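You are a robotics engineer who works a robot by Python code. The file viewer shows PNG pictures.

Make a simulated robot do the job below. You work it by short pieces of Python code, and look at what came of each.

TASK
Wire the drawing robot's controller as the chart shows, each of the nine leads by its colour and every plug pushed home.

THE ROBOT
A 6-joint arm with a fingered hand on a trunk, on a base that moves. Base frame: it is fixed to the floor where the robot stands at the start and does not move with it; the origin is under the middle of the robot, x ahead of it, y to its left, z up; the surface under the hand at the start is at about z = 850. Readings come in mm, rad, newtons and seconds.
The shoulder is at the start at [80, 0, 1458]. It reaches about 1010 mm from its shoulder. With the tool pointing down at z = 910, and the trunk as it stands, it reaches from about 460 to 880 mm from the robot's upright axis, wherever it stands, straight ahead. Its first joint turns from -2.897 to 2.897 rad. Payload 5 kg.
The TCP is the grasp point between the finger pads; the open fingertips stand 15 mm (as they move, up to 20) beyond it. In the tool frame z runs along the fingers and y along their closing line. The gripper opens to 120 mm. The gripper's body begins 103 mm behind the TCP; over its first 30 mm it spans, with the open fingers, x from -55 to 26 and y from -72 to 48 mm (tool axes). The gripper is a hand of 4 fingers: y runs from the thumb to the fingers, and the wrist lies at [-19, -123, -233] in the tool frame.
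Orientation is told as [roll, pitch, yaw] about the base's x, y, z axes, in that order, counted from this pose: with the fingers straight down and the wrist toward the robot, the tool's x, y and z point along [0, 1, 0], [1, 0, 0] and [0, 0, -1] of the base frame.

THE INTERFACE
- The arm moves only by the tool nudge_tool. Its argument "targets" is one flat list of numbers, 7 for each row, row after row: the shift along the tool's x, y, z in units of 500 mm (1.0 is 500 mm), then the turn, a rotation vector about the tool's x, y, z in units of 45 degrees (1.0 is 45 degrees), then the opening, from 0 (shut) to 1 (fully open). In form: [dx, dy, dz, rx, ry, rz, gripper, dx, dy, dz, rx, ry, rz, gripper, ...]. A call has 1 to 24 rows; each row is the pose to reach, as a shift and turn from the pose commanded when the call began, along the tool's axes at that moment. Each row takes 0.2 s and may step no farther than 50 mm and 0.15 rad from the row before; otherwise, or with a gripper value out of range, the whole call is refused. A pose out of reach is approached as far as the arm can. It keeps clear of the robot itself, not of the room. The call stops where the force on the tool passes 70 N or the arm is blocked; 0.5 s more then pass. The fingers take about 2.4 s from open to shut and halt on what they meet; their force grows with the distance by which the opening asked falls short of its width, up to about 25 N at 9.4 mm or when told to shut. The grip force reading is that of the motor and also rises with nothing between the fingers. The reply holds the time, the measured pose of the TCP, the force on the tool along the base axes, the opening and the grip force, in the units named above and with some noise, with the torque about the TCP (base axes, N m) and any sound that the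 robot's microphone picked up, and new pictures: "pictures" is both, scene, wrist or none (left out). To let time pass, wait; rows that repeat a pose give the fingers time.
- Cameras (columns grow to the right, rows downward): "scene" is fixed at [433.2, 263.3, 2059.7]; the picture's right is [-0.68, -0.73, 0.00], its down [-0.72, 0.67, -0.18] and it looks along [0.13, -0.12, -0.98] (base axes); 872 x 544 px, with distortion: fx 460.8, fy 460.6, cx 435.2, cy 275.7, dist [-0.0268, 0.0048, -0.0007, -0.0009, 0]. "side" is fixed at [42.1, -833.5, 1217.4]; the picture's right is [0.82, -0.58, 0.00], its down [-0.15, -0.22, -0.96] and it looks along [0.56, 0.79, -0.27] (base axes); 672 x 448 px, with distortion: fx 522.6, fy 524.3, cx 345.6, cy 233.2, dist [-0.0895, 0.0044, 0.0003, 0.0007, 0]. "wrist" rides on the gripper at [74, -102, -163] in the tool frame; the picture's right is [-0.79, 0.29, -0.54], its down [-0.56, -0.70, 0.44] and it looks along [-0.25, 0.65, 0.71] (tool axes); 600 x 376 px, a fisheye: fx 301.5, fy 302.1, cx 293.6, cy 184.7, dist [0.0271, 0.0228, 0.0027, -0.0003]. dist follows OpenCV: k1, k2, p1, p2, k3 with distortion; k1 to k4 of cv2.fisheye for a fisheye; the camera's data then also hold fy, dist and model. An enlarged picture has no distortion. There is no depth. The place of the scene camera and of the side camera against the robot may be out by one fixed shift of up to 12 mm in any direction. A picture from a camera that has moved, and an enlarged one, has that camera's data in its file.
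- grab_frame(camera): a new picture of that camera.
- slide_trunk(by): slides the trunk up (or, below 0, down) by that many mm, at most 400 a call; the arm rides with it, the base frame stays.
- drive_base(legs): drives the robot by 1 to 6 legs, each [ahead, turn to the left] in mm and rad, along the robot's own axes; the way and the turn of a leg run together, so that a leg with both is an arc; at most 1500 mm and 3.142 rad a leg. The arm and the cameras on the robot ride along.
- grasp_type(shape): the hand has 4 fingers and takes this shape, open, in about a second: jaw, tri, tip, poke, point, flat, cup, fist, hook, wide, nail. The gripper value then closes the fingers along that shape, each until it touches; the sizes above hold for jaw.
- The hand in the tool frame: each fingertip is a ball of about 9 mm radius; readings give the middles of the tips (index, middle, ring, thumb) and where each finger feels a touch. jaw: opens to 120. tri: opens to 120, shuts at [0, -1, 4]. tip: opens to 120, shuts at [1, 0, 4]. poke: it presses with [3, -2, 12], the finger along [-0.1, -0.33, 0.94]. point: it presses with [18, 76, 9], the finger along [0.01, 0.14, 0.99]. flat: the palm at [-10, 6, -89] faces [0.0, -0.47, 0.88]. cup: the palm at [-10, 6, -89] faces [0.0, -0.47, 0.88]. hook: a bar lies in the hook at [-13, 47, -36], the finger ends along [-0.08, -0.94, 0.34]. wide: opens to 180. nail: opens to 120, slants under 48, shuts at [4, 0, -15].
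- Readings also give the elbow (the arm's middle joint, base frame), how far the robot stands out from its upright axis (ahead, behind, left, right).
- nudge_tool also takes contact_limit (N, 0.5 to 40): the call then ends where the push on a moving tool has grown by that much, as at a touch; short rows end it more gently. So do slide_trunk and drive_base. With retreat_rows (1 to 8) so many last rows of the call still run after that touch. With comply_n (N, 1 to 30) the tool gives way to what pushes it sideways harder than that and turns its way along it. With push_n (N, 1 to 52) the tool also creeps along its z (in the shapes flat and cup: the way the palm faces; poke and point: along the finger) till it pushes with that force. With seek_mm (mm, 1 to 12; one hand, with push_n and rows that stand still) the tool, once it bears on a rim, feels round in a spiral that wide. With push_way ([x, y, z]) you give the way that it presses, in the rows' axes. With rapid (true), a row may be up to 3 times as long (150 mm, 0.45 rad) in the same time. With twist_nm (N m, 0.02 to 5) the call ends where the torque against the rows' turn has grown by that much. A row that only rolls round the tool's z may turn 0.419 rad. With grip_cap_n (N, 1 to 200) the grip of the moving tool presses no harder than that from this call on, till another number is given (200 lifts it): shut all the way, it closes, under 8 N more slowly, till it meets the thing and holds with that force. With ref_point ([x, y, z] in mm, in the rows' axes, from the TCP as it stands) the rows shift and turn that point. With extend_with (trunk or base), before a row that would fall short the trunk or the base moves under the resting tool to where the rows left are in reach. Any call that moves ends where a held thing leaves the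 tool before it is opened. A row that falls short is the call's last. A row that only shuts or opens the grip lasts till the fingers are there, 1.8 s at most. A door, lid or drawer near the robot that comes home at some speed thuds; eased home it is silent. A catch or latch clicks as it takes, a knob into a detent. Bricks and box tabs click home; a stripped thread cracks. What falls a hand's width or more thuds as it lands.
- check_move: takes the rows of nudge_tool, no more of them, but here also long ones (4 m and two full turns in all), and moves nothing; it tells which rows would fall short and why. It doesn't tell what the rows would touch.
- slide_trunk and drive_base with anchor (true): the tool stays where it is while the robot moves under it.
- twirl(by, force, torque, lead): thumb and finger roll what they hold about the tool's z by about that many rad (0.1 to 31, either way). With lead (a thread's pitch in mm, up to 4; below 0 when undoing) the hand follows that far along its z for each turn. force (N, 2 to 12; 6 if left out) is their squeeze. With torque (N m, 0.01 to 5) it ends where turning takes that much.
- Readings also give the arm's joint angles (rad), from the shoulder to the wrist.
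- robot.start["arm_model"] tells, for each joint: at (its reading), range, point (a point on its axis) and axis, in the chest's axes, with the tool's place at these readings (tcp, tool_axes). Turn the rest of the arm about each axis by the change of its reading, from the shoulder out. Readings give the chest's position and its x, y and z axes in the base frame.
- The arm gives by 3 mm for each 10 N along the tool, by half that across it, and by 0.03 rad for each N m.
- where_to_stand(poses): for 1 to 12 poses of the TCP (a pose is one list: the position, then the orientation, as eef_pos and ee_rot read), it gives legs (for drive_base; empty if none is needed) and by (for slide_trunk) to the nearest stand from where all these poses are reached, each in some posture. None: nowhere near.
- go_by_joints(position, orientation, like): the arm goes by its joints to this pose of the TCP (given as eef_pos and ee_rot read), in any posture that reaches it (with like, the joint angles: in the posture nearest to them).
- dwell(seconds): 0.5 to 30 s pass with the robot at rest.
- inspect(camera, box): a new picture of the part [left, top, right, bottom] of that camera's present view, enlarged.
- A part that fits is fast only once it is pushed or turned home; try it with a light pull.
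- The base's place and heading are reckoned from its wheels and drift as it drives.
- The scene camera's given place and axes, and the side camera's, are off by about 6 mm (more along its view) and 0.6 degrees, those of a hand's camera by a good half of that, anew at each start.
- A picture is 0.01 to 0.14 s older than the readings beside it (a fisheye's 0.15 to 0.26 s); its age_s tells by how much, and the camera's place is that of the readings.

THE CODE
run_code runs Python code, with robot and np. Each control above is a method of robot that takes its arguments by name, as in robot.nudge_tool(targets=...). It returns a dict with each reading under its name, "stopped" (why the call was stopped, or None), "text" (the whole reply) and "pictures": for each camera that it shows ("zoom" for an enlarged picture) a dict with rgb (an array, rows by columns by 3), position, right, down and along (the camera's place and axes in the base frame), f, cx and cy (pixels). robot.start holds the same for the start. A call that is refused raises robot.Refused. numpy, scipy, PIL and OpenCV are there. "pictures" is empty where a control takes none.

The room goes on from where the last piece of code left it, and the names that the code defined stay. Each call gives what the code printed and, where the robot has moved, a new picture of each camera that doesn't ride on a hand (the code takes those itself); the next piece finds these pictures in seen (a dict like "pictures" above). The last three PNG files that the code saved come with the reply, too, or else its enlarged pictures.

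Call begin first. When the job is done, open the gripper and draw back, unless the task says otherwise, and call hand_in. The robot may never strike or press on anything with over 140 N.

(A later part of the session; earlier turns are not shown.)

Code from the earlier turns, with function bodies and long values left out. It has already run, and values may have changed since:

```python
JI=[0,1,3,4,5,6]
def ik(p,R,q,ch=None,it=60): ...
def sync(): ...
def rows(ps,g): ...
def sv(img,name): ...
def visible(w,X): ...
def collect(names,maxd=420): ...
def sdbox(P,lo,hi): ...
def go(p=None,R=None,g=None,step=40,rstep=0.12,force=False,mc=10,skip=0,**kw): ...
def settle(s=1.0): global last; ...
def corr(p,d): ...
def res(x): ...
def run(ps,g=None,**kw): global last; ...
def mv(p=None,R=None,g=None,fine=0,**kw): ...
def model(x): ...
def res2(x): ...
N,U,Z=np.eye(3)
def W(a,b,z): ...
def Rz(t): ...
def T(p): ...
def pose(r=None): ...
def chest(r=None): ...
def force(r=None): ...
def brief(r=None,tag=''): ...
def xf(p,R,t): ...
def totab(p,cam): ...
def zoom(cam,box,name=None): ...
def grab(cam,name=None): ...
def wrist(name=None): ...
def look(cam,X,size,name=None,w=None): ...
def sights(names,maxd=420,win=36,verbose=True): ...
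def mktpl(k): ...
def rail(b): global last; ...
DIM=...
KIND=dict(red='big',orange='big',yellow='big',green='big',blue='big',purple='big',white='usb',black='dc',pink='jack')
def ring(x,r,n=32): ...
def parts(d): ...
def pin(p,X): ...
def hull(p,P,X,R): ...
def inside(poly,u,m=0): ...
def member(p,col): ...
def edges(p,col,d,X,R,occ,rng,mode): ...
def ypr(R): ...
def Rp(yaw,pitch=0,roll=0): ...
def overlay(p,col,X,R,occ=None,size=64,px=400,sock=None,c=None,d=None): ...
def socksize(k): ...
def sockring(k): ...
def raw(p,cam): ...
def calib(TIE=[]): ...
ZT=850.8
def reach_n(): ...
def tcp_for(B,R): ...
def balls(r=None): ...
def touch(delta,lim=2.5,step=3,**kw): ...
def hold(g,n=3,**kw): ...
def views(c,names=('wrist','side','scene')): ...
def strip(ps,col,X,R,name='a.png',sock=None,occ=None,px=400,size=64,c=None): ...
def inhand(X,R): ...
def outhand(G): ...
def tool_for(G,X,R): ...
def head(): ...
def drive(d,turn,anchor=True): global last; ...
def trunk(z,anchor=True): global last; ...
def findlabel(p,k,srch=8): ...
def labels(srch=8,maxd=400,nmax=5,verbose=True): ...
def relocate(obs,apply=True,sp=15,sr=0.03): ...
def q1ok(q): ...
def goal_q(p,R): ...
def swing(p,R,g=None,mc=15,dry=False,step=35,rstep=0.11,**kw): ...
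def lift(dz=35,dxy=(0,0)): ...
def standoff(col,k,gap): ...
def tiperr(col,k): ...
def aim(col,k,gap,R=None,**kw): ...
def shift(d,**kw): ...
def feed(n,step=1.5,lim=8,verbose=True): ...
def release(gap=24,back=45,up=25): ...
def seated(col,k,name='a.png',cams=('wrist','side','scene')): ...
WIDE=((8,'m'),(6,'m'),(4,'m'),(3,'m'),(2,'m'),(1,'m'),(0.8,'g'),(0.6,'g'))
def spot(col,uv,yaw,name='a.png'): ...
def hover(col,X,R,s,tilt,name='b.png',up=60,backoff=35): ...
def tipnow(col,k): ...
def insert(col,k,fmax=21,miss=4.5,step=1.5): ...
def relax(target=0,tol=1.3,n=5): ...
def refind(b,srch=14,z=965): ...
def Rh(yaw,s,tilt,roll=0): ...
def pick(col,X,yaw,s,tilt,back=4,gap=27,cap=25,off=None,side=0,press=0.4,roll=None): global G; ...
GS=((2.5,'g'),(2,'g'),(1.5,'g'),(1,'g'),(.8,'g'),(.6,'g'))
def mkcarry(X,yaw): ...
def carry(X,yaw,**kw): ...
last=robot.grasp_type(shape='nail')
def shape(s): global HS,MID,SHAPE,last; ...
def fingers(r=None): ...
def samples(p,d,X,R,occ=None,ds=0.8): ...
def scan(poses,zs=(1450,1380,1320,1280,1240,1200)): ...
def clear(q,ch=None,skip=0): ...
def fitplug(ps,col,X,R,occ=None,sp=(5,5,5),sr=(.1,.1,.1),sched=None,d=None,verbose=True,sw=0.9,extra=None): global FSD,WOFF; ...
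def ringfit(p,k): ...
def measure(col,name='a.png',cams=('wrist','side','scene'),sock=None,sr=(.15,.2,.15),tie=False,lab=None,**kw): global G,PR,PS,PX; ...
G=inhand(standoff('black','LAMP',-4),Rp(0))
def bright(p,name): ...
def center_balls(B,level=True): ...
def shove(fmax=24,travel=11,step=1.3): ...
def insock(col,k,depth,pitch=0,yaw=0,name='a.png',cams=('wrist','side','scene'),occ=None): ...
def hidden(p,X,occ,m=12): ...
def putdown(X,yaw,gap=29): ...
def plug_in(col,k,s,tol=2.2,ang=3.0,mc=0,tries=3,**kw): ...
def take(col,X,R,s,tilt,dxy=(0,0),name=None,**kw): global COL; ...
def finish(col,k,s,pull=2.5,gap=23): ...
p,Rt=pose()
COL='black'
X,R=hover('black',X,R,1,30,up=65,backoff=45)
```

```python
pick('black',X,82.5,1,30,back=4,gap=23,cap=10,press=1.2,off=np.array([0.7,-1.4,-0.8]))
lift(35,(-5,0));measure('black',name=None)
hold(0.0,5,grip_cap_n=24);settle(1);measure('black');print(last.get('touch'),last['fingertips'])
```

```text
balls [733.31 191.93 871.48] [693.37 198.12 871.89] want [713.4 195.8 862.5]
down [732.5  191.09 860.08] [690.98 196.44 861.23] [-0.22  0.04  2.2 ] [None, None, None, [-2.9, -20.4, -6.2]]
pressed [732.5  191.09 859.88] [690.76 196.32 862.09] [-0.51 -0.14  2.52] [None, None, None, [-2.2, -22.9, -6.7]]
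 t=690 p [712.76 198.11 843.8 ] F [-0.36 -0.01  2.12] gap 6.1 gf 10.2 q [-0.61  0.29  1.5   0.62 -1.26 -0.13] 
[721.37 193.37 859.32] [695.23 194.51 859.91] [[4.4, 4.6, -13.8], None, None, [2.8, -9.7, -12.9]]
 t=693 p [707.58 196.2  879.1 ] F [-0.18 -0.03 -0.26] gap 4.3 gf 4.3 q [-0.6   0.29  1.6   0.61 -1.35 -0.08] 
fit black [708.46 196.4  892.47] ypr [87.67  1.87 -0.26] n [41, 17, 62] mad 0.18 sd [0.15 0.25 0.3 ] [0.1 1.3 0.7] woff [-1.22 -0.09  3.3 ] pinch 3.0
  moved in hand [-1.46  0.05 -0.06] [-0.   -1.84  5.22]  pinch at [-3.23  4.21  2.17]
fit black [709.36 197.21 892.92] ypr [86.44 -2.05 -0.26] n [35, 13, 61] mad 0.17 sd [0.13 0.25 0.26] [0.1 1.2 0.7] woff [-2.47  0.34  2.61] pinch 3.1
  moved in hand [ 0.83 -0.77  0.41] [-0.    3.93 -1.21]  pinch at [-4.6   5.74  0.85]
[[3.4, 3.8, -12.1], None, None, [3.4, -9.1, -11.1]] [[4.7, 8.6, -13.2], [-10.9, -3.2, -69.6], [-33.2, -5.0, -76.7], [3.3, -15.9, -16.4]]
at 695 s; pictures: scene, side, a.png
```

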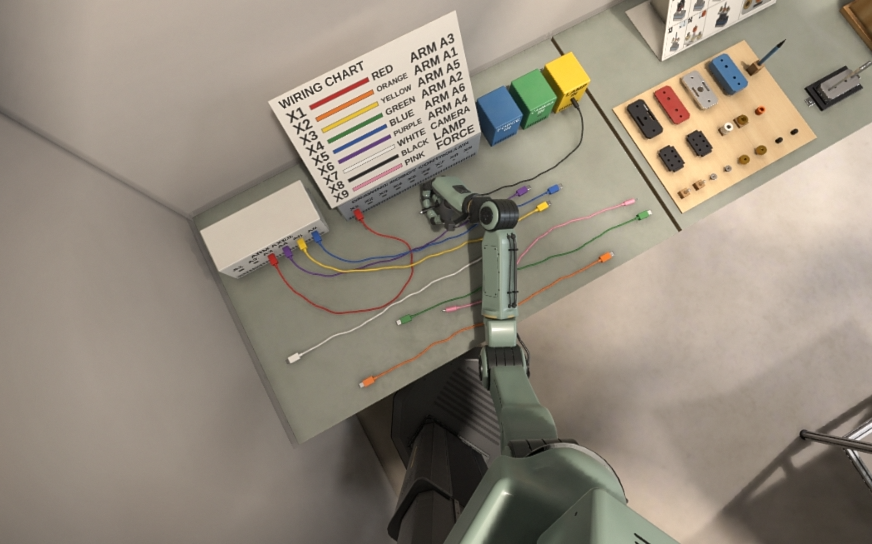

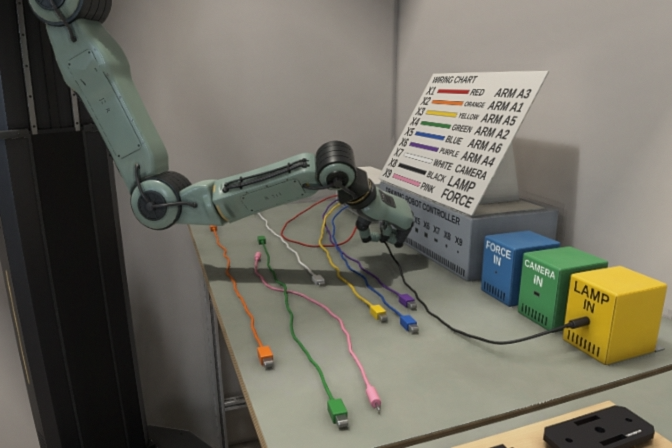

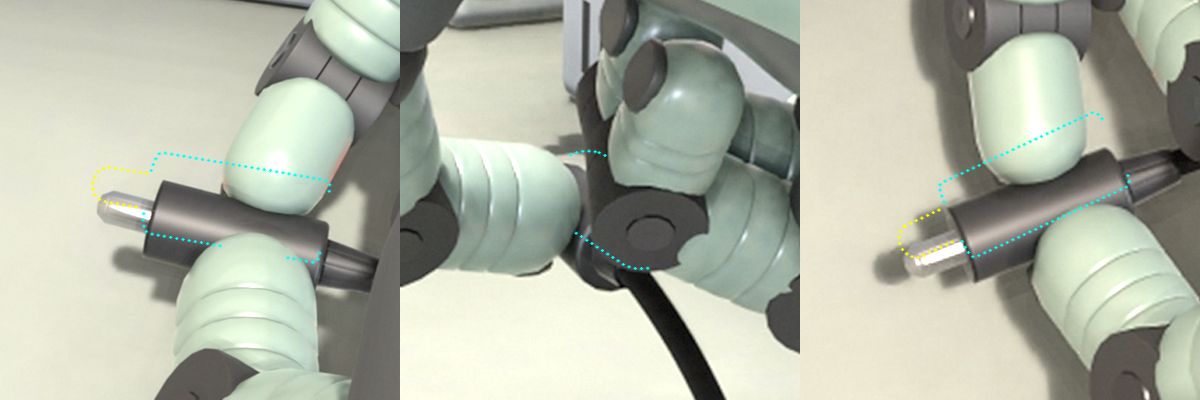

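```python
def reseed(yaw,pitch=0,fwd=4,down=4):
    global G
    b1,b2=balls();Rr=Rp(yaw,pitch);G=inhand((b1+b2)/2+Rr[:,0]*fwd-Z*down,Rr)
reseed(86,3);measure('black',sched=((3,'g'),)+GS,name='b.png')
def carry_r(X,yaw,roll,**kw):
    kw.setdefault('step',12);kw.setdefault('rstep',0.05);mv(*tool_for(G,X,Rp(yaw,0,roll)),**kw);brief()
carry_r(W(705,130,905),45,-8);carry_r(W(735,72,901),0,-22,mc=3)
settle(.8);measure('black',sock='X8');print(clear(np.array(last['joint angles'])))
```

```text
fit black [704.86 197.93 890.1 ] ypr [81.44 -0.49  0.1 ] n [76, 18, 70] mad 0.10 sd [0.15 0.16 0.21] [0.1 0.9 0.6] woff [-0.63 -1.   -0.42] pinch 0.6
  moved in hand [ 1.02 -1.16 -0.07] [-0.    3.49 -4.56]  pinch at [-5.12  0.77  3.77]
 t=698 p [706.48 127.02 895.3 ] F [-0.53  0.06  0.1 ] gap 3.8 gf 10.8 q [-0.66  0.11  1.83  0.12 -1.01  0.54] 
 t=702 p [735.7   64.06 890.5 ] F [-0.22  0.04 -0.5 ] gap 3.8 gf 10.6 q [-0.95  0.25  1.51 -1.   -1.16  1.7 ] 
fit black [735.87  71.65 899.57] ypr [  2.36   2.27 -21.92] n [79, 48, 54] mad 0.12 sd [0.14 0.13 0.1 ] [0.1 0.4 0.4] woff [ 0.19 -0.4   0.12] pinch 1.0
  moved in hand [-0.56  0.57  0.34] [-0.   -2.94  1.07]  pinch at [-4.38  0.28  3.66]
  TIP-SOCKET [-31.96   2.42  -0.4 ] ypr [  2.36   2.27 -21.92]
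(30.1, 'table', 2)
at 703 s; pictures: scene, side, b.png, a.png
```

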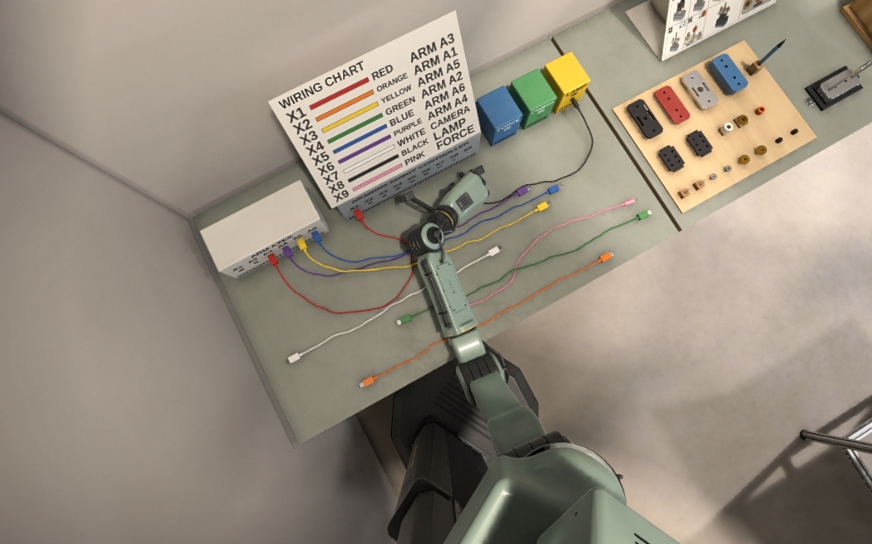

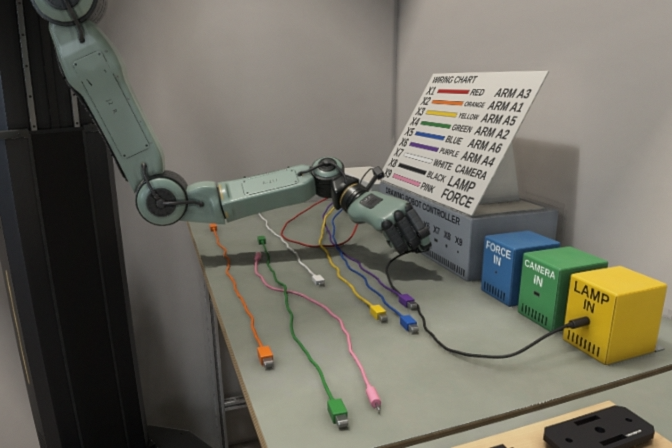

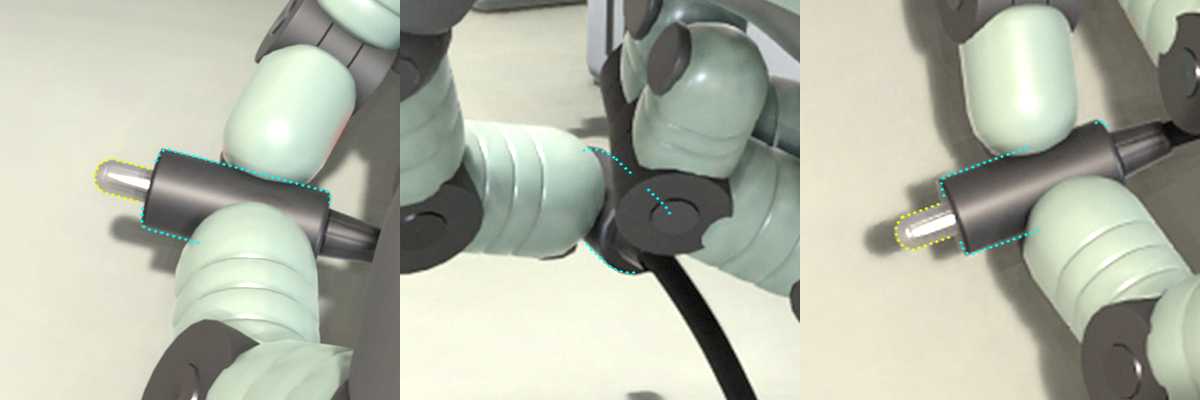

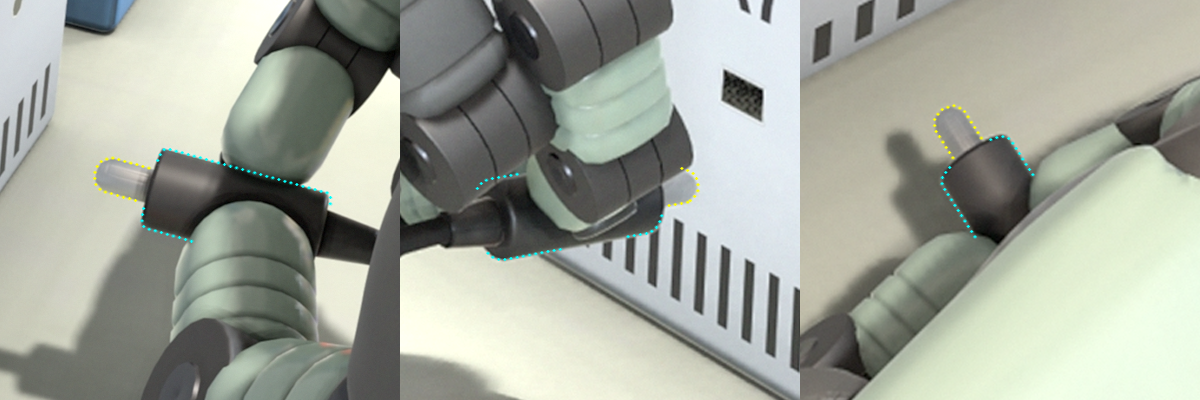

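```python
def insert(col,k,fmax=21,miss=4.5,step=1.5):
    d=DIM[KIND[col]];sync();snap=False;log=[]
    for i in range(40):
        e=tipnow(col,k);f=force();lat=np.zeros(3)
        if e[0]<0.3 and np.linalg.norm(f)<1.5: lat[1:]=-0.6*e[1:]
        elif e[0]>2: lat[1:]=np.clip(0.1*f[1:],-.4,.4)*(np.abs(f[1:])>1)-np.clip(0.25*e[1:],-.4,.4)*(1 if d.get('round') else 0)
        shift(lat+[step if e[0]>-6 else min(8,-e[0]-4),0,0]);e=tipnow(col,k);f=force()
        log.append('%.1f(%.1f,%.1f)F%.0f,%.0f,%.0f'%(*e,*f))
        if 'heard' in last['text']: snap=True;break
        if last['stopped'] or -f[0]>fmax or np.abs(f[1:]).max()>9 or (e[0]<3 and -f[0]>miss) or e[0]>d['nl']+4: break
    print(' '.join(log));print('snap' if snap else 'NO SNAP',last.get('touch'))
    if snap:
        shift([step,0,0]);print('  after',tipnow(col,k),force())
    return snap
def endclear(col,k):
    Rr=Rp(0,0,ypr(outhand(G)[1])[2] if DIM[KIND[col]].get('round') else 0)
    q,e=ik(*tool_for(G,standoff(col,k,-DIM[KIND[col]]['nl']-2),Rr),np.array(last['joint angles']));print('at full depth',q[JI],round(e,1),clear(q),clear(q,skip=10))
endclear('black','X8')
for i in range(3):
    aim('black','X8',5,rstep=.04);settle(.7);measure('black',sock='X8',sched=GS[1:]);e=tipnow('black','X8')
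    if np.abs(ypr(PR)[:2]).max()<2 and np.abs(e[1:]).max()<2: break
```

```text
at full depth [-0.97  0.39  1.31 -1.04 -1.2   1.74] 0.0 (5.6, 'ctl', 0) (8.6, 'chart', 15)
fit black [763.49  71.3  901.41] ypr [  0.67   0.55 -22.06] n [78, 54, 40] mad 0.11 sd [0.17 0.14 0.09] [0.1 0.4 0.4] woff [-0.89 -0.5   0.28] pinch 1.0
  moved in hand [ 0.41  0.24 -0.44] [-0.   -0.77  0.51]  pinch at [-4.74  0.08  4.16]
  TIP-SOCKET [-4.31  1.37  0.73] ypr [  0.67   0.55 -22.06]
at 704 s; pictures: scene, side, a.png
```

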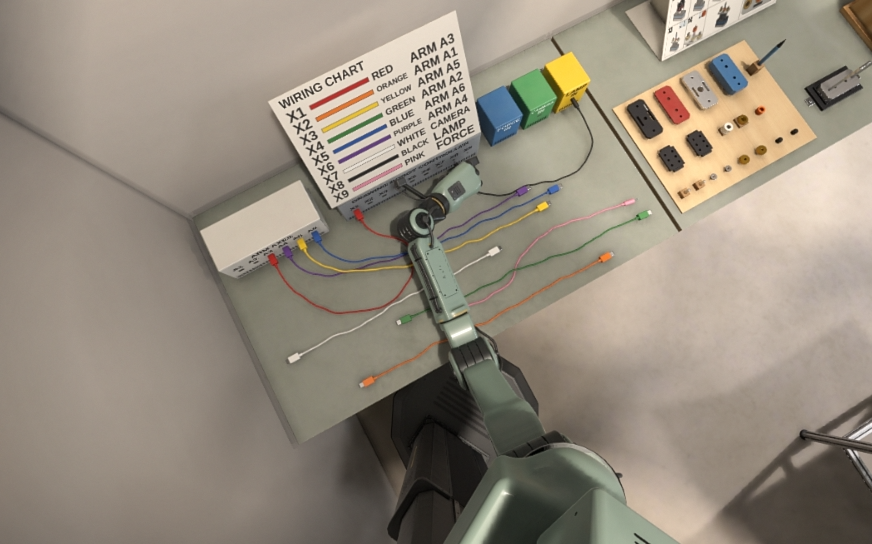

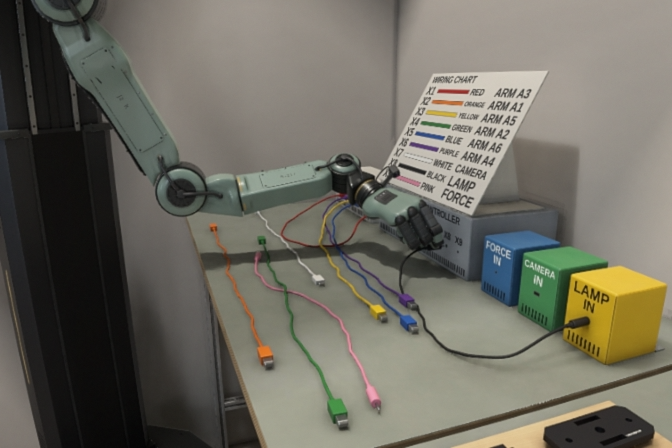

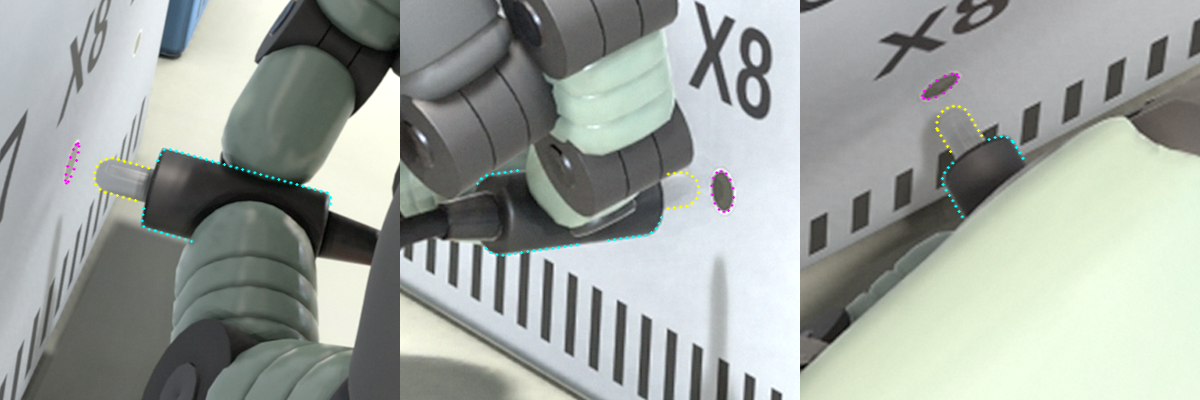

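```python
ok=insert('black','X8',miss=5,step=1.3,fmax=18)
if ok: finish('black','X8',1,pull=2,gap=26)
else: measure('black',sock='X8',sched=GS)
```

```text
>> heard: snap
-2.6(-0.7,0.3)F0,0,0 -1.7(0.4,-1.2)F0,0,-0 -1.6(0.5,-0.9)F0,0,0 0.8(0.3,0.3)F-0,-0,-0 0.7(0.4,0.4)F0,-0,-0 0.5(-0.5,0.2)F-1,-0,-1 4.1(0.9,0.1)F-2,1,-1 5.2(-0.3,0.5)F-2,2,-0 5.6(-0.6,0.8)F-4,4,-1 5.7(-0.4,0.8)F-5,4,-1 7.4(0.6,-1.6)F-6,3,-1 7.7(0.6,-1.5)F-8,1,-2 7.9(0.7,-1.6)F-8,1,-2 8.2(0.5,-0.2)F-10,1,-2 7.8(-0.5,0.6)F-11,2,-1 11.2(0.3,-1.3)F-9,1,-1
snap [[2.8, 3.0, -7.6], None, None, [2.6, -9.2, -7.5]]
  after [12.43 -0.69  0.68] [-8.68  1.43 -1.3 ]
   relax 0 [778.05  61.82 892.7 ] [-0.85 -0.01 -0.8 ]
   relax 2 [777.88  64.37 893.  ] [ 1.61 -0.67 -0.61]
   relax 0 [777.42  64.14 892.5 ] [-0.23  0.33  0.03]
 t=726 p [777.98  64.39 892.7 ] F [0.19 0.15 0.7 ] gap 26.7 gf 0.2 q [-0.98  0.39  1.31 -1.04 -1.2   1.74] 
swing 7 ((55.6, 'chart', 3), 1, 0) to q [-0.57  0.11  1.99  0.01 -1.16  0.98]
fit black [777.59  70.48 900.04] ypr [-0.93  2.68  0.02] n [78, 80, 93] mad 0.11 sd [0.12 0.07 0.07] [0.1 0.4 0.2] woff [-0.21 -0.66 -0.04] 
  SEAT black X8 [ 0.29  0.28 -0.86]
at 731 s; pictures: scene, side, b.png
```

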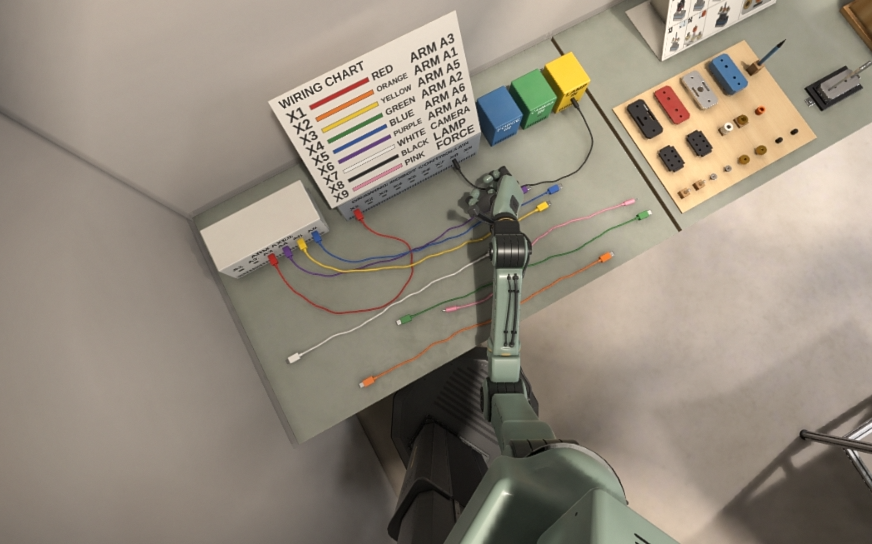

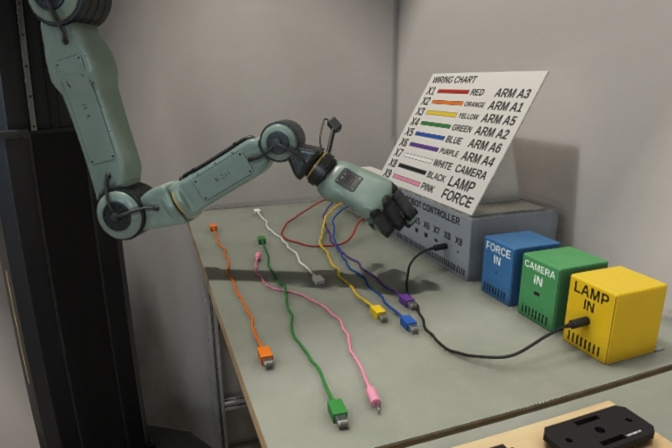

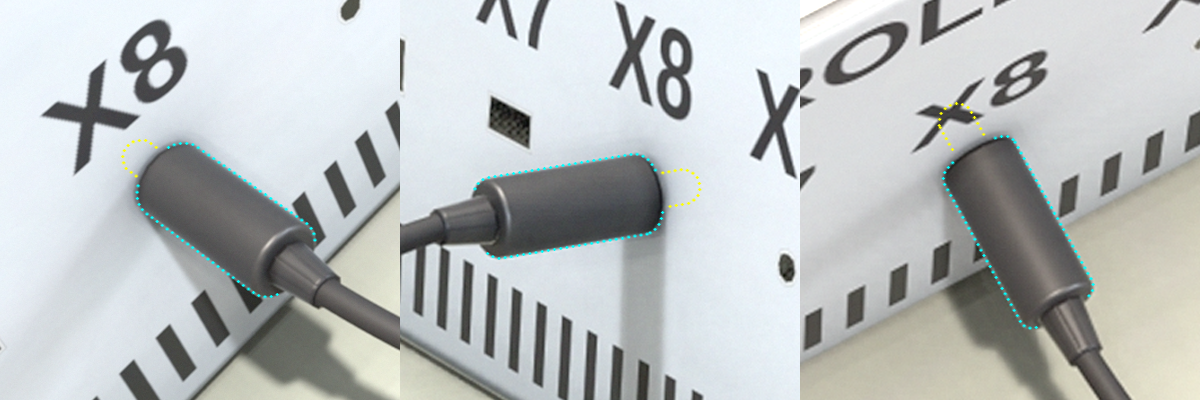

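```python
swing(W(600,330,1000),Rh(-85,-1,44));shape('tip');hold(29/120,1)
sv(np.asarray(look('scene',W(600,0,857),330)['rgb']),'a.png')
X,R=spot('white',(494,251),-90,None)
ps=views(X,('side','scene'))
for H_ in (9,10,10.5,11):
    print(H_,end=' ');X2,R2=fitplug(ps,'white',W(X[0],X[1],ZT+H_/2),R,sp=(2,2,.1),sr=(.01,.01,.05),d={**DIM['usb'],'H':H_},sched=GS[2:])
X2,R2=fitplug(ps,'white',X,R,sp=(2,2,.1),sr=(.01,.01,.05),sched=GS[2:]);strip(ps,'white',X2,R2,'b.png',size=50,px=500)
```

```text
swing 20 ((94.7, 'chart', 3), 1, 0) to q [-1.51  0.13  2.18 -0.82 -1.68 -0.29]
fit white [527.75  91.01 855.8 ] ypr [-89.01   0.01   0.26] n [92] mad 0.12 sd [0.07 0.19 0.05] [0.5 0.6 0.4] woff [0. 0. 0.] 
9 fit white [527.7   92.34 855.35] ypr [-89.46  -0.36   0.49] n [66, 102] mad 0.14 sd [0.06 0.18 0.09] [0.5 0.5 0.3] woff [0. 0. 0.] 
10 fit white [527.61  92.19 855.79] ypr [-89.36  -0.28   0.46] n [66, 101] mad 0.14 sd [0.06 0.2  0.08] [0.5 0.4 0.3] woff [0. 0. 0.] 
10.5 fit white [527.57  91.9  856.03] ypr [-89.35   0.31   0.45] n [69, 100] mad 0.16 sd [0.06 0.21 0.08] [0.5 0.5 0.3] woff [0. 0. 0.] 
11 fit white [527.53  91.57 856.31] ypr [-89.29   0.54   0.51] n [76, 94] mad 0.22 sd [0.06 0.2  0.09] [0.5 0.5 0.3] woff [0. 0. 0.] 
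fit white [527.61  92.18 855.79] ypr [-89.36  -0.29   0.46] n [66, 101] mad 0.13 sd [0.06 0.2  0.08] [0.5 0.4 0.3] woff [0. 0. 0.]
at 739 s; pictures: scene, side, a.png, b.png
```

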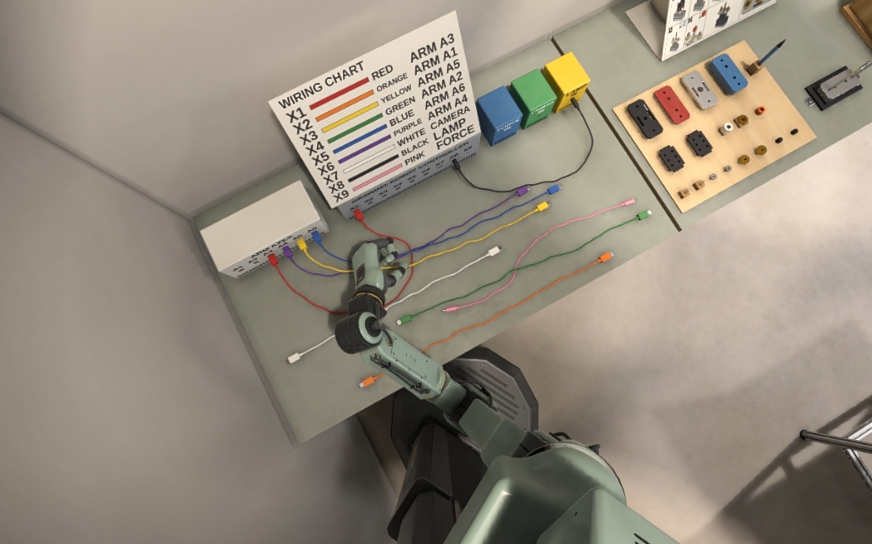

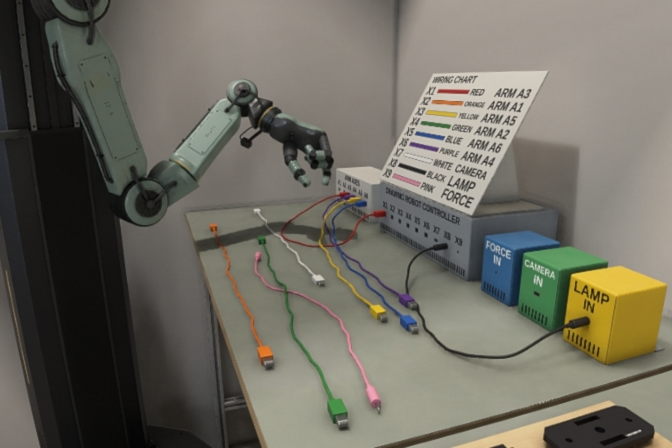

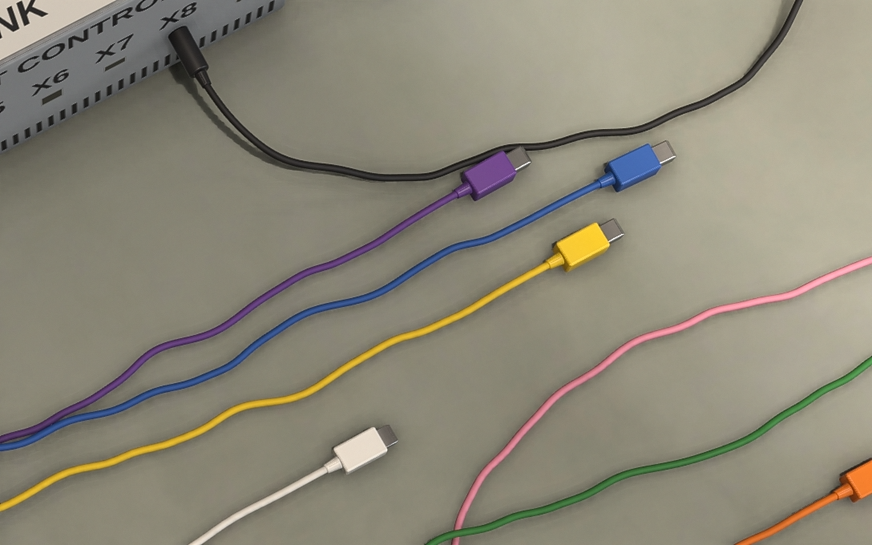

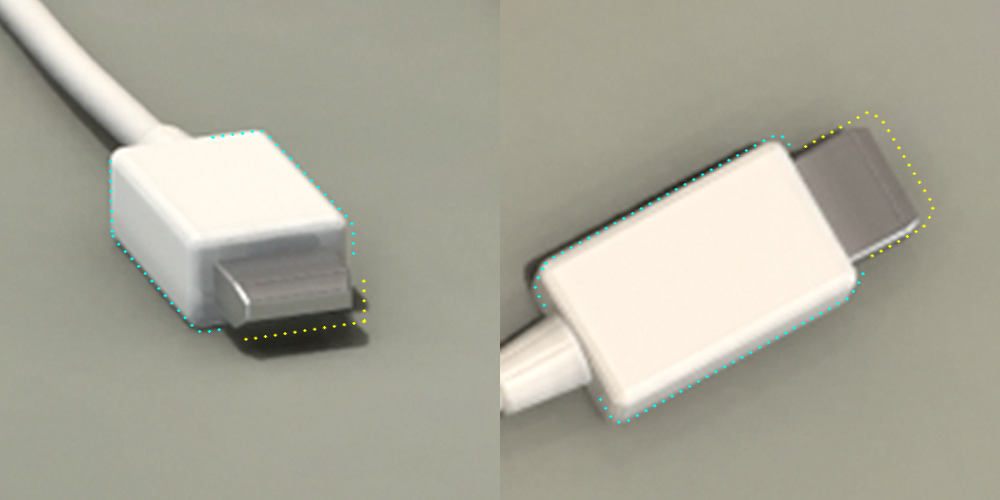

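```python
DIM['usb'].update(W=17.3,H=10.5,nl=8.5,nw=12.3,nh=4.6,ch=1.3)
COL='purple';X,R=spot('purple',(522,191),-85,None)
X,R=hover('purple',X,R,-1,46)
take('purple',X,R,-1,46,name='a.png',dxy=(-4,4))
```

```text
fit purple [636.71 -59.34 857.8 ] ypr [-89.    -0.14   0.36] n [128] mad 0.07 sd [0.06 0.13 0.05] [0.5 0.5 0.3] woff [0. 0. 0.] 
swing 12 ((54.7, 'table', 1), 1, 0) to q [-0.65  0.17  1.85 -0.35 -1.1  -0.67]
 t=742 p [637.61 -25.31 922.7 ] F [ 0.15 -0.01 -0.21] gap 29.2 gf 0.1 q [-0.65  0.17  1.85 -0.34 -1.1  -0.67] 
fit purple [636.71 -59.19 857.56] ypr [-89.37   0.46   1.33] n [103, 102, 102] mad 0.05 sd [0.06 0.11 0.09] [0.5 0.2 0.2] woff [ 0.14 -2.51 -1.5 ] 
balls [660.58 -57.86 869.71] [615.15 -55.87 870.05] want [636.81 -57.7  861.8 ]
  >> stopped in row 7: the force on the tool changed by as much as was asked; the commanded pose now lies on the row's line, as far along as the tool got
down [660.29 -56.76 861.14] [613.74 -54.81 862.13] [0.72 0.4  0.4 ] [None, None, None, [3.8, -28.2, 14.5]]
pressed [660.38 -56.32 861.14] [614.81 -55.33 861.7 ] [0.12 0.32 2.3 ] [None, None, None, [4.0, -27.3, 15.9]]
 t=752 p [638.43 -52.12 864.1 ] F [0.4  0.05 2.56] gap 7.9 gf 12.7 q [-0.58  0.14  1.69 -0.32 -0.86 -0.64] 
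[651.38 -55.67 858.84] [619.96 -55.41 862.27] [[1.3, 6.9, 6.5], None, None, [-1.1, -10.4, 4.2]]
 t=755 p [635.81 -48.17 899.2 ] F [0.24 0.08 0.11] gap 0.1 gf 12.8 q [-0.59  0.16  1.78 -0.3  -0.97 -0.68] 
  >> stopped in row 1: the held thing left the tool; the commanded pose is now the measured one
fit purple [633.19 -55.31 894.34] ypr [-90.36  -2.01  -3.16] n [8, 9, 5] mad 0.07 sd [0.6  0.43 0.63] [4.1 2.8 3.4] woff [-0.01  0.03 -0.09] 
  moved in hand [-2.38 -0.84  1.66] [-2.68  2.07 -0.87]  pinch at [-5.51 -1.58  0.52]
at 756 s; pictures: scene, side, b.png, a.png
```

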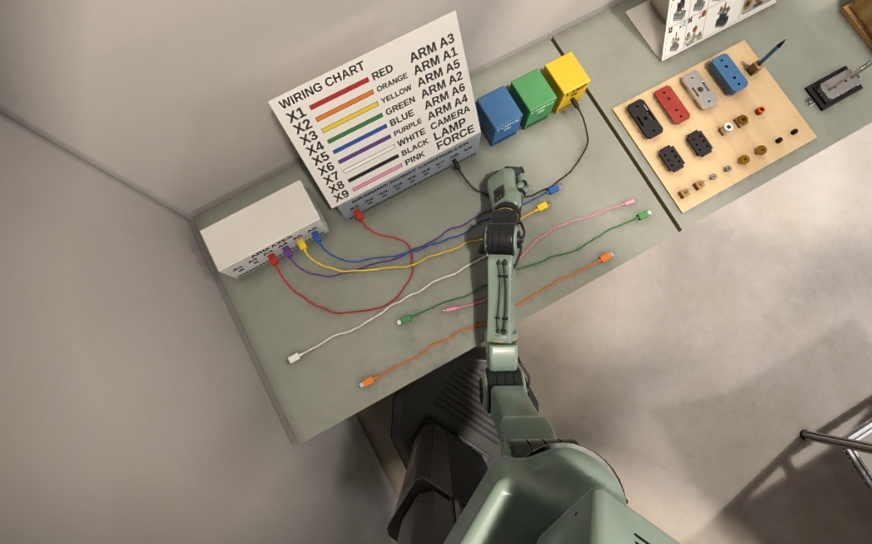

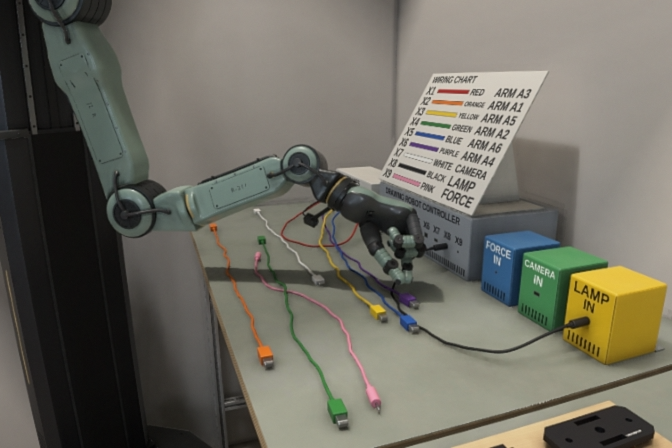

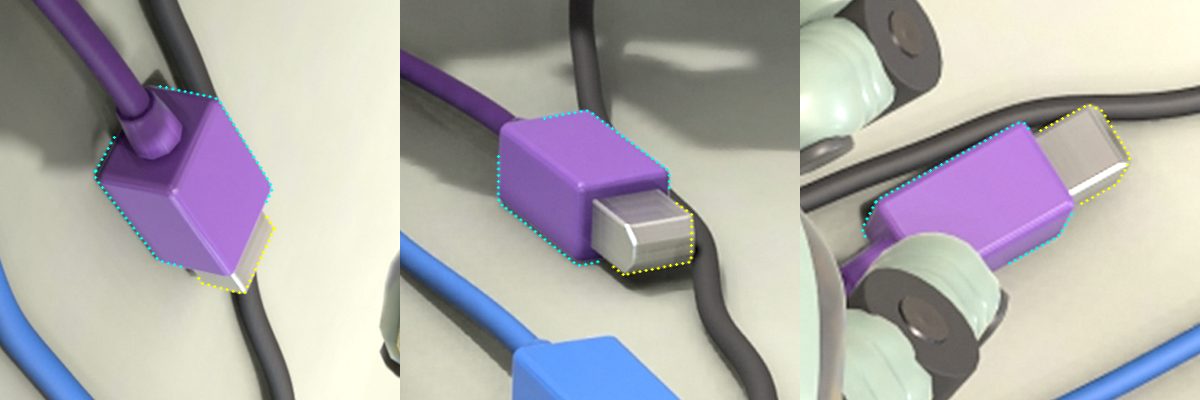

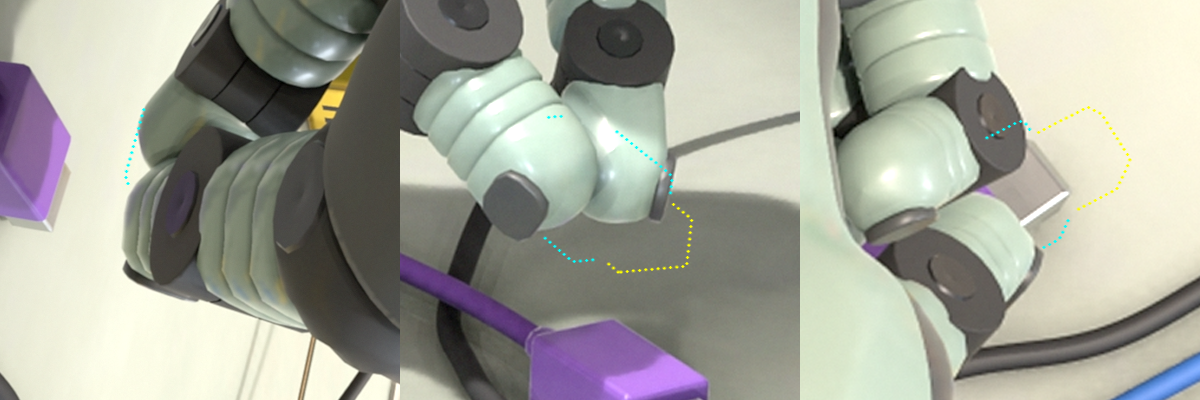

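```python
hold(29/120,1);p,Rt=pose();mv(p+[0,45,25],Rt,mc=0);settle(.6)
ps=views(W(640,-57,858));occ=fingers();X,R=fitplug(ps,'purple',W(640,-57,ZT+7),Rp(-87),occ,sp=(8,8,1),sr=(.1,.1,.3),sched=WIDE,sw=2);strip(ps,'purple',X,R,'a.png',occ=occ,size=80)
```

```text
fit purple [639.6  -58.08 857.8 ] ypr [-81.94  -3.81   1.77] n [79, 101, 128] mad 0.09 sd [0.06 0.09 0.1 ] [0.5 0.4 0.2] woff [-1.39 -2.79 -1.75]
at 759 s; pictures: scene, side, a.png
```

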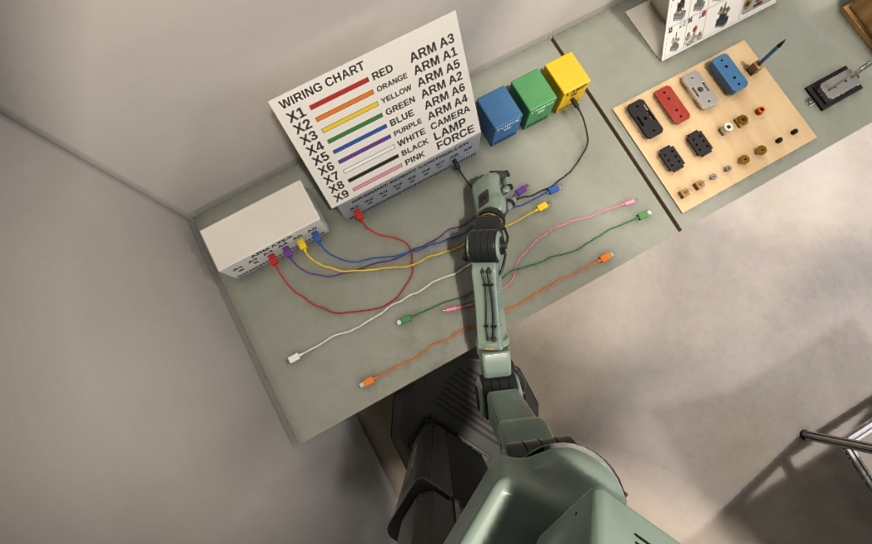

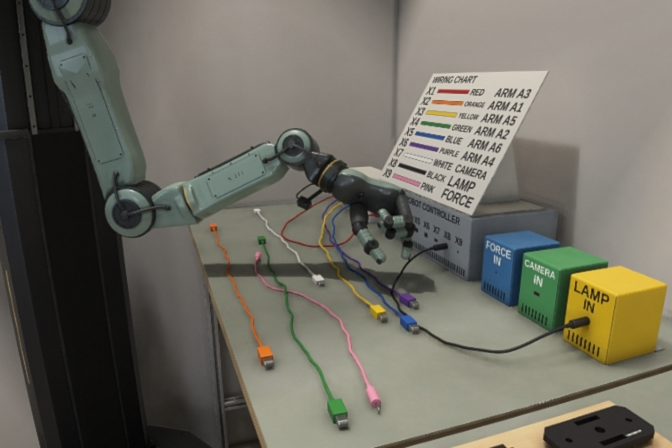

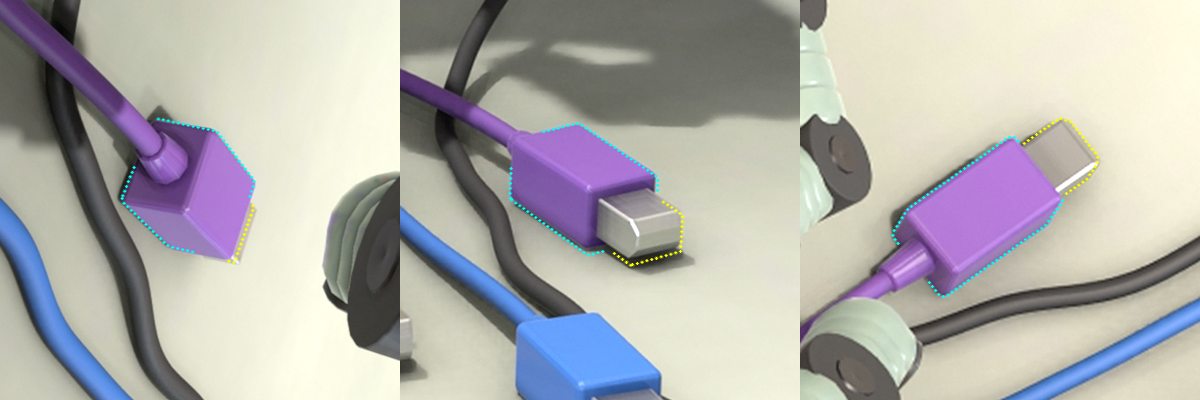

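```python
ps=views(W(640,-57,858));X,R=fitplug(ps,'purple',W(640,-58,ZT+8.5),Rp(-82,0,-90),occ,sp=(3,3,1),sr=(.1,.1,.3),sw=2);strip(ps,'purple',X,R,'a.png',occ=occ,size=60)
sv(np.asarray(look('scene',W(640,-30,857),170)['rgb']),'b.png')
```

```text
fit purple [640.78 -58.54 856.82] ypr [-82.45  -3.25 -92.1 ] n [66, 98, 108] mad 0.11 sd [0.07 0.14 0.09] [0.5 0.2 0.3] woff [-3.75  2.52  0.29]
at 759 s; pictures: a.png, b.png
```

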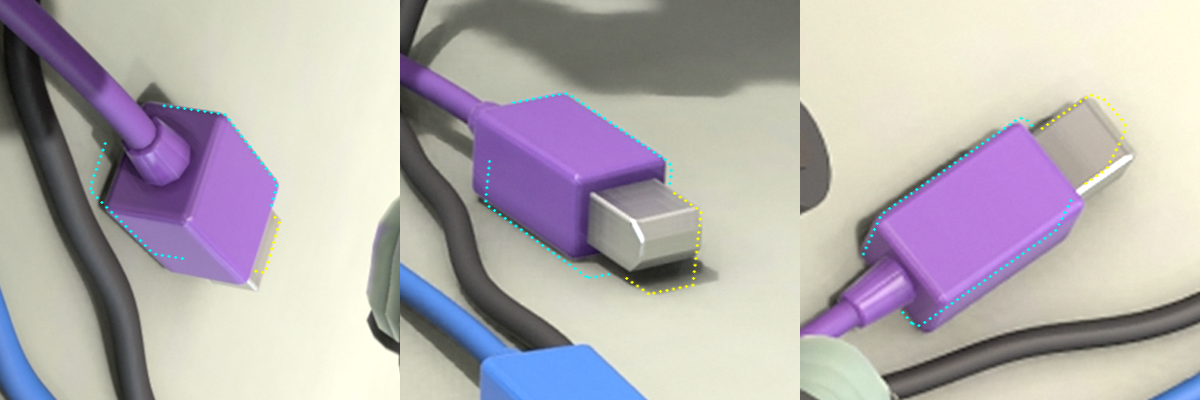

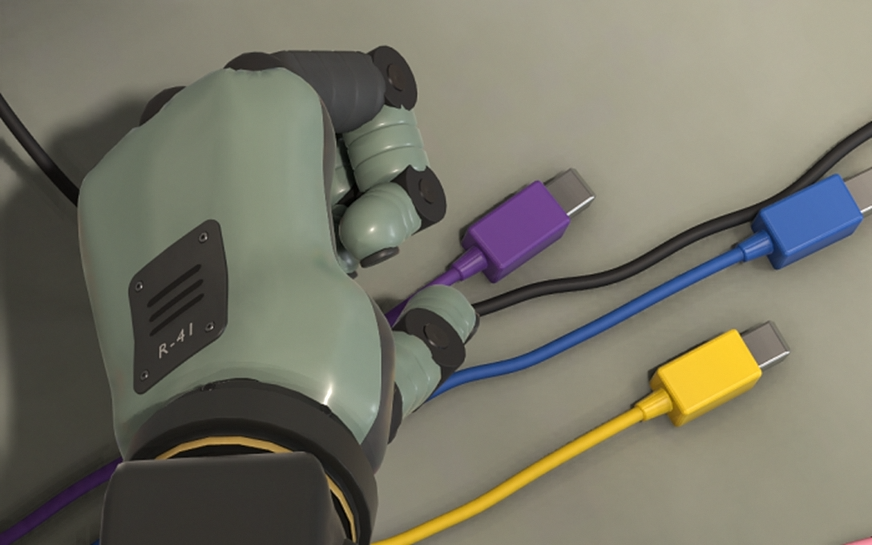

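```python
ps=views(W(640,-57,858));X,R=fitplug(ps,'purple',W(640,-58,ZT+7),Rp(-82),occ,sp=(3,3,.5),sr=(.03,.05,.3),sw=2)
pick('purple',X,ypr(R)[0],-1,45,back=3,cap=13,press=1.0,roll=5.5,gap=27,off=np.array([0,-2.5,-1.5]));measure('purple',name='b.png')
```

```text
fit purple [639.5  -57.82 857.96] ypr [-82.85  -1.74   0.8 ] n [86, 110, 126] mad 0.07 sd [0.06 0.1  0.09] [0.5 0.2 0.2] woff [-0.95 -4.08 -2.25] 
balls [662.35 -55.29 875.11] [616.29 -57.35 871.65] want [639.13 -57.34 861.8 ]
  >> stopped in row 6: the force on the tool changed by as much as was asked; the commanded pose now lies on the row's line, as far along as the tool got
down [662.7  -54.68 866.66] [616.13 -58.83 863.73] [-0.74  0.42  2.6 ] None
pressed [661.19 -55.19 866.86] [615.84 -57.48 863.43] [-0.14  0.05  2.66] None
 t=768 p [639.28 -53.75 865.2 ] F [-0.35  0.33  1.18] gap 9.4 gf 13.1 q [-0.52  0.12  1.72 -0.1  -0.79 -0.84] 
[650.62 -54.87 860.77] [620.85 -58.46 861.52] [[1.4, 4.1, 5.2], None, None, [0.2, -12.0, 3.8]]
fit purple [637.31 -57.9  858.12] ypr [-81.    -1.07  -3.89] n [40, 86, 41] mad 0.06 sd [0.19 0.13 0.12] [0.8 0.3 0.6] woff [-1.17 -1.11  0.2 ] 
  moved in hand [-2.67 -1.87  0.17] [-3.9   1.01  1.88]  pinch at [-1.52 -1.57  2.89]
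at 768 s; pictures: scene, side, b.png
```

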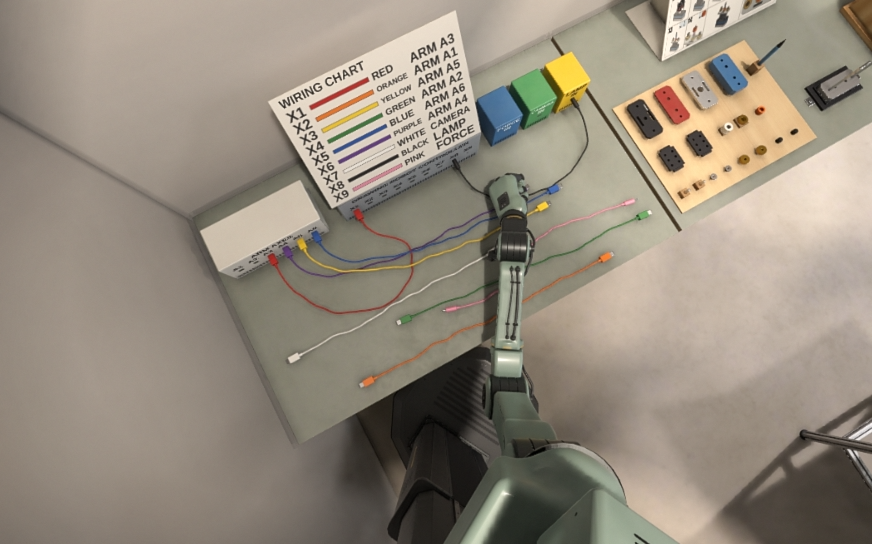

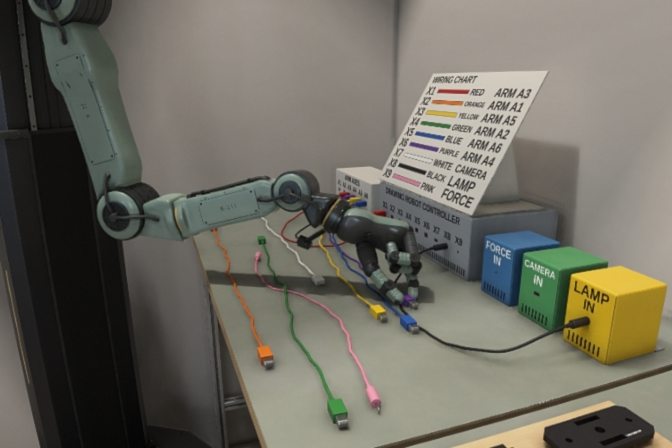

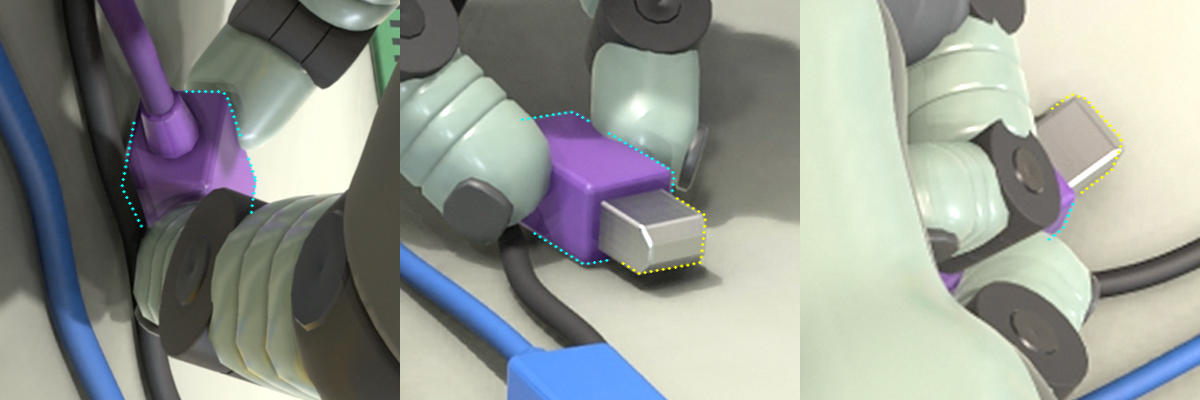

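```python
lift(40);measure('purple',name=None)
assert last['finger_gap']>3
hold(0.0,4,grip_cap_n=25)
carry(W(670,50,930),-50);carry(W(715,150,925),0);aim('purple','X6',14);settle(.7);measure('purple',sock='X6');brief()
```

```text
t=770 p [638.52 -54.37 902.9 ] F [-0.23  0.27  0.17] gap 9.2 gf 12.6 q [-0.52  0.13  1.8  -0.09 -0.89 -0.85] 
fit purple [637.37 -58.34 893.51] ypr [-82.15  -0.55  -3.2 ] n [51, 83, 39] mad 0.06 sd [0.2  0.12 0.11] [0.6 0.3 0.6] woff [-0.98 -0.95 -1.  ] 
  moved in hand [-0.01  0.99 -2.26] [ 0.7  -0.45 -1.18]  pinch at [-1.42 -2.53  5.19]
 t=774 p [669.98  55.43 941.8 ] F [-0.6  -0.47  0.3 ] gap 7.7 gf 25.7 q [-0.49  0.1   1.94  0.53 -1.08 -1.44] 
 t=777 p [710.26 149.06 933.5 ] F [ 0.33  0.3  -0.5 ] gap 7.6 gf 25.3 q [-0.45  0.37  1.53  1.08 -1.61 -2.13] 
fit purple [750.82 152.73 901.98] ypr [-6.73  1.71 -0.72] n [47, 34, 10] mad 0.06 sd [0.32 0.53 0.2 ] [0.8 0.6 1.4] woff [ 0.39 -0.2   0.1 ] 
  moved in hand [ 0.37 -2.92  1.72] [-0.74 -1.77 -6.85]  pinch at [-2.62  1.15  3.6 ]
  TIP-SOCKET [-13.68  -4.64   1.88] ypr [-6.73  1.71 -0.72]
 t=779 p [746.6  156.81 909.7 ] F [-0.31 -0.51 -0.27] gap 7.6 gf 24.7 q [-0.5   0.43  1.38  1.07 -1.52 -2.19]
at 779 s; pictures: scene, side, a.png
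```

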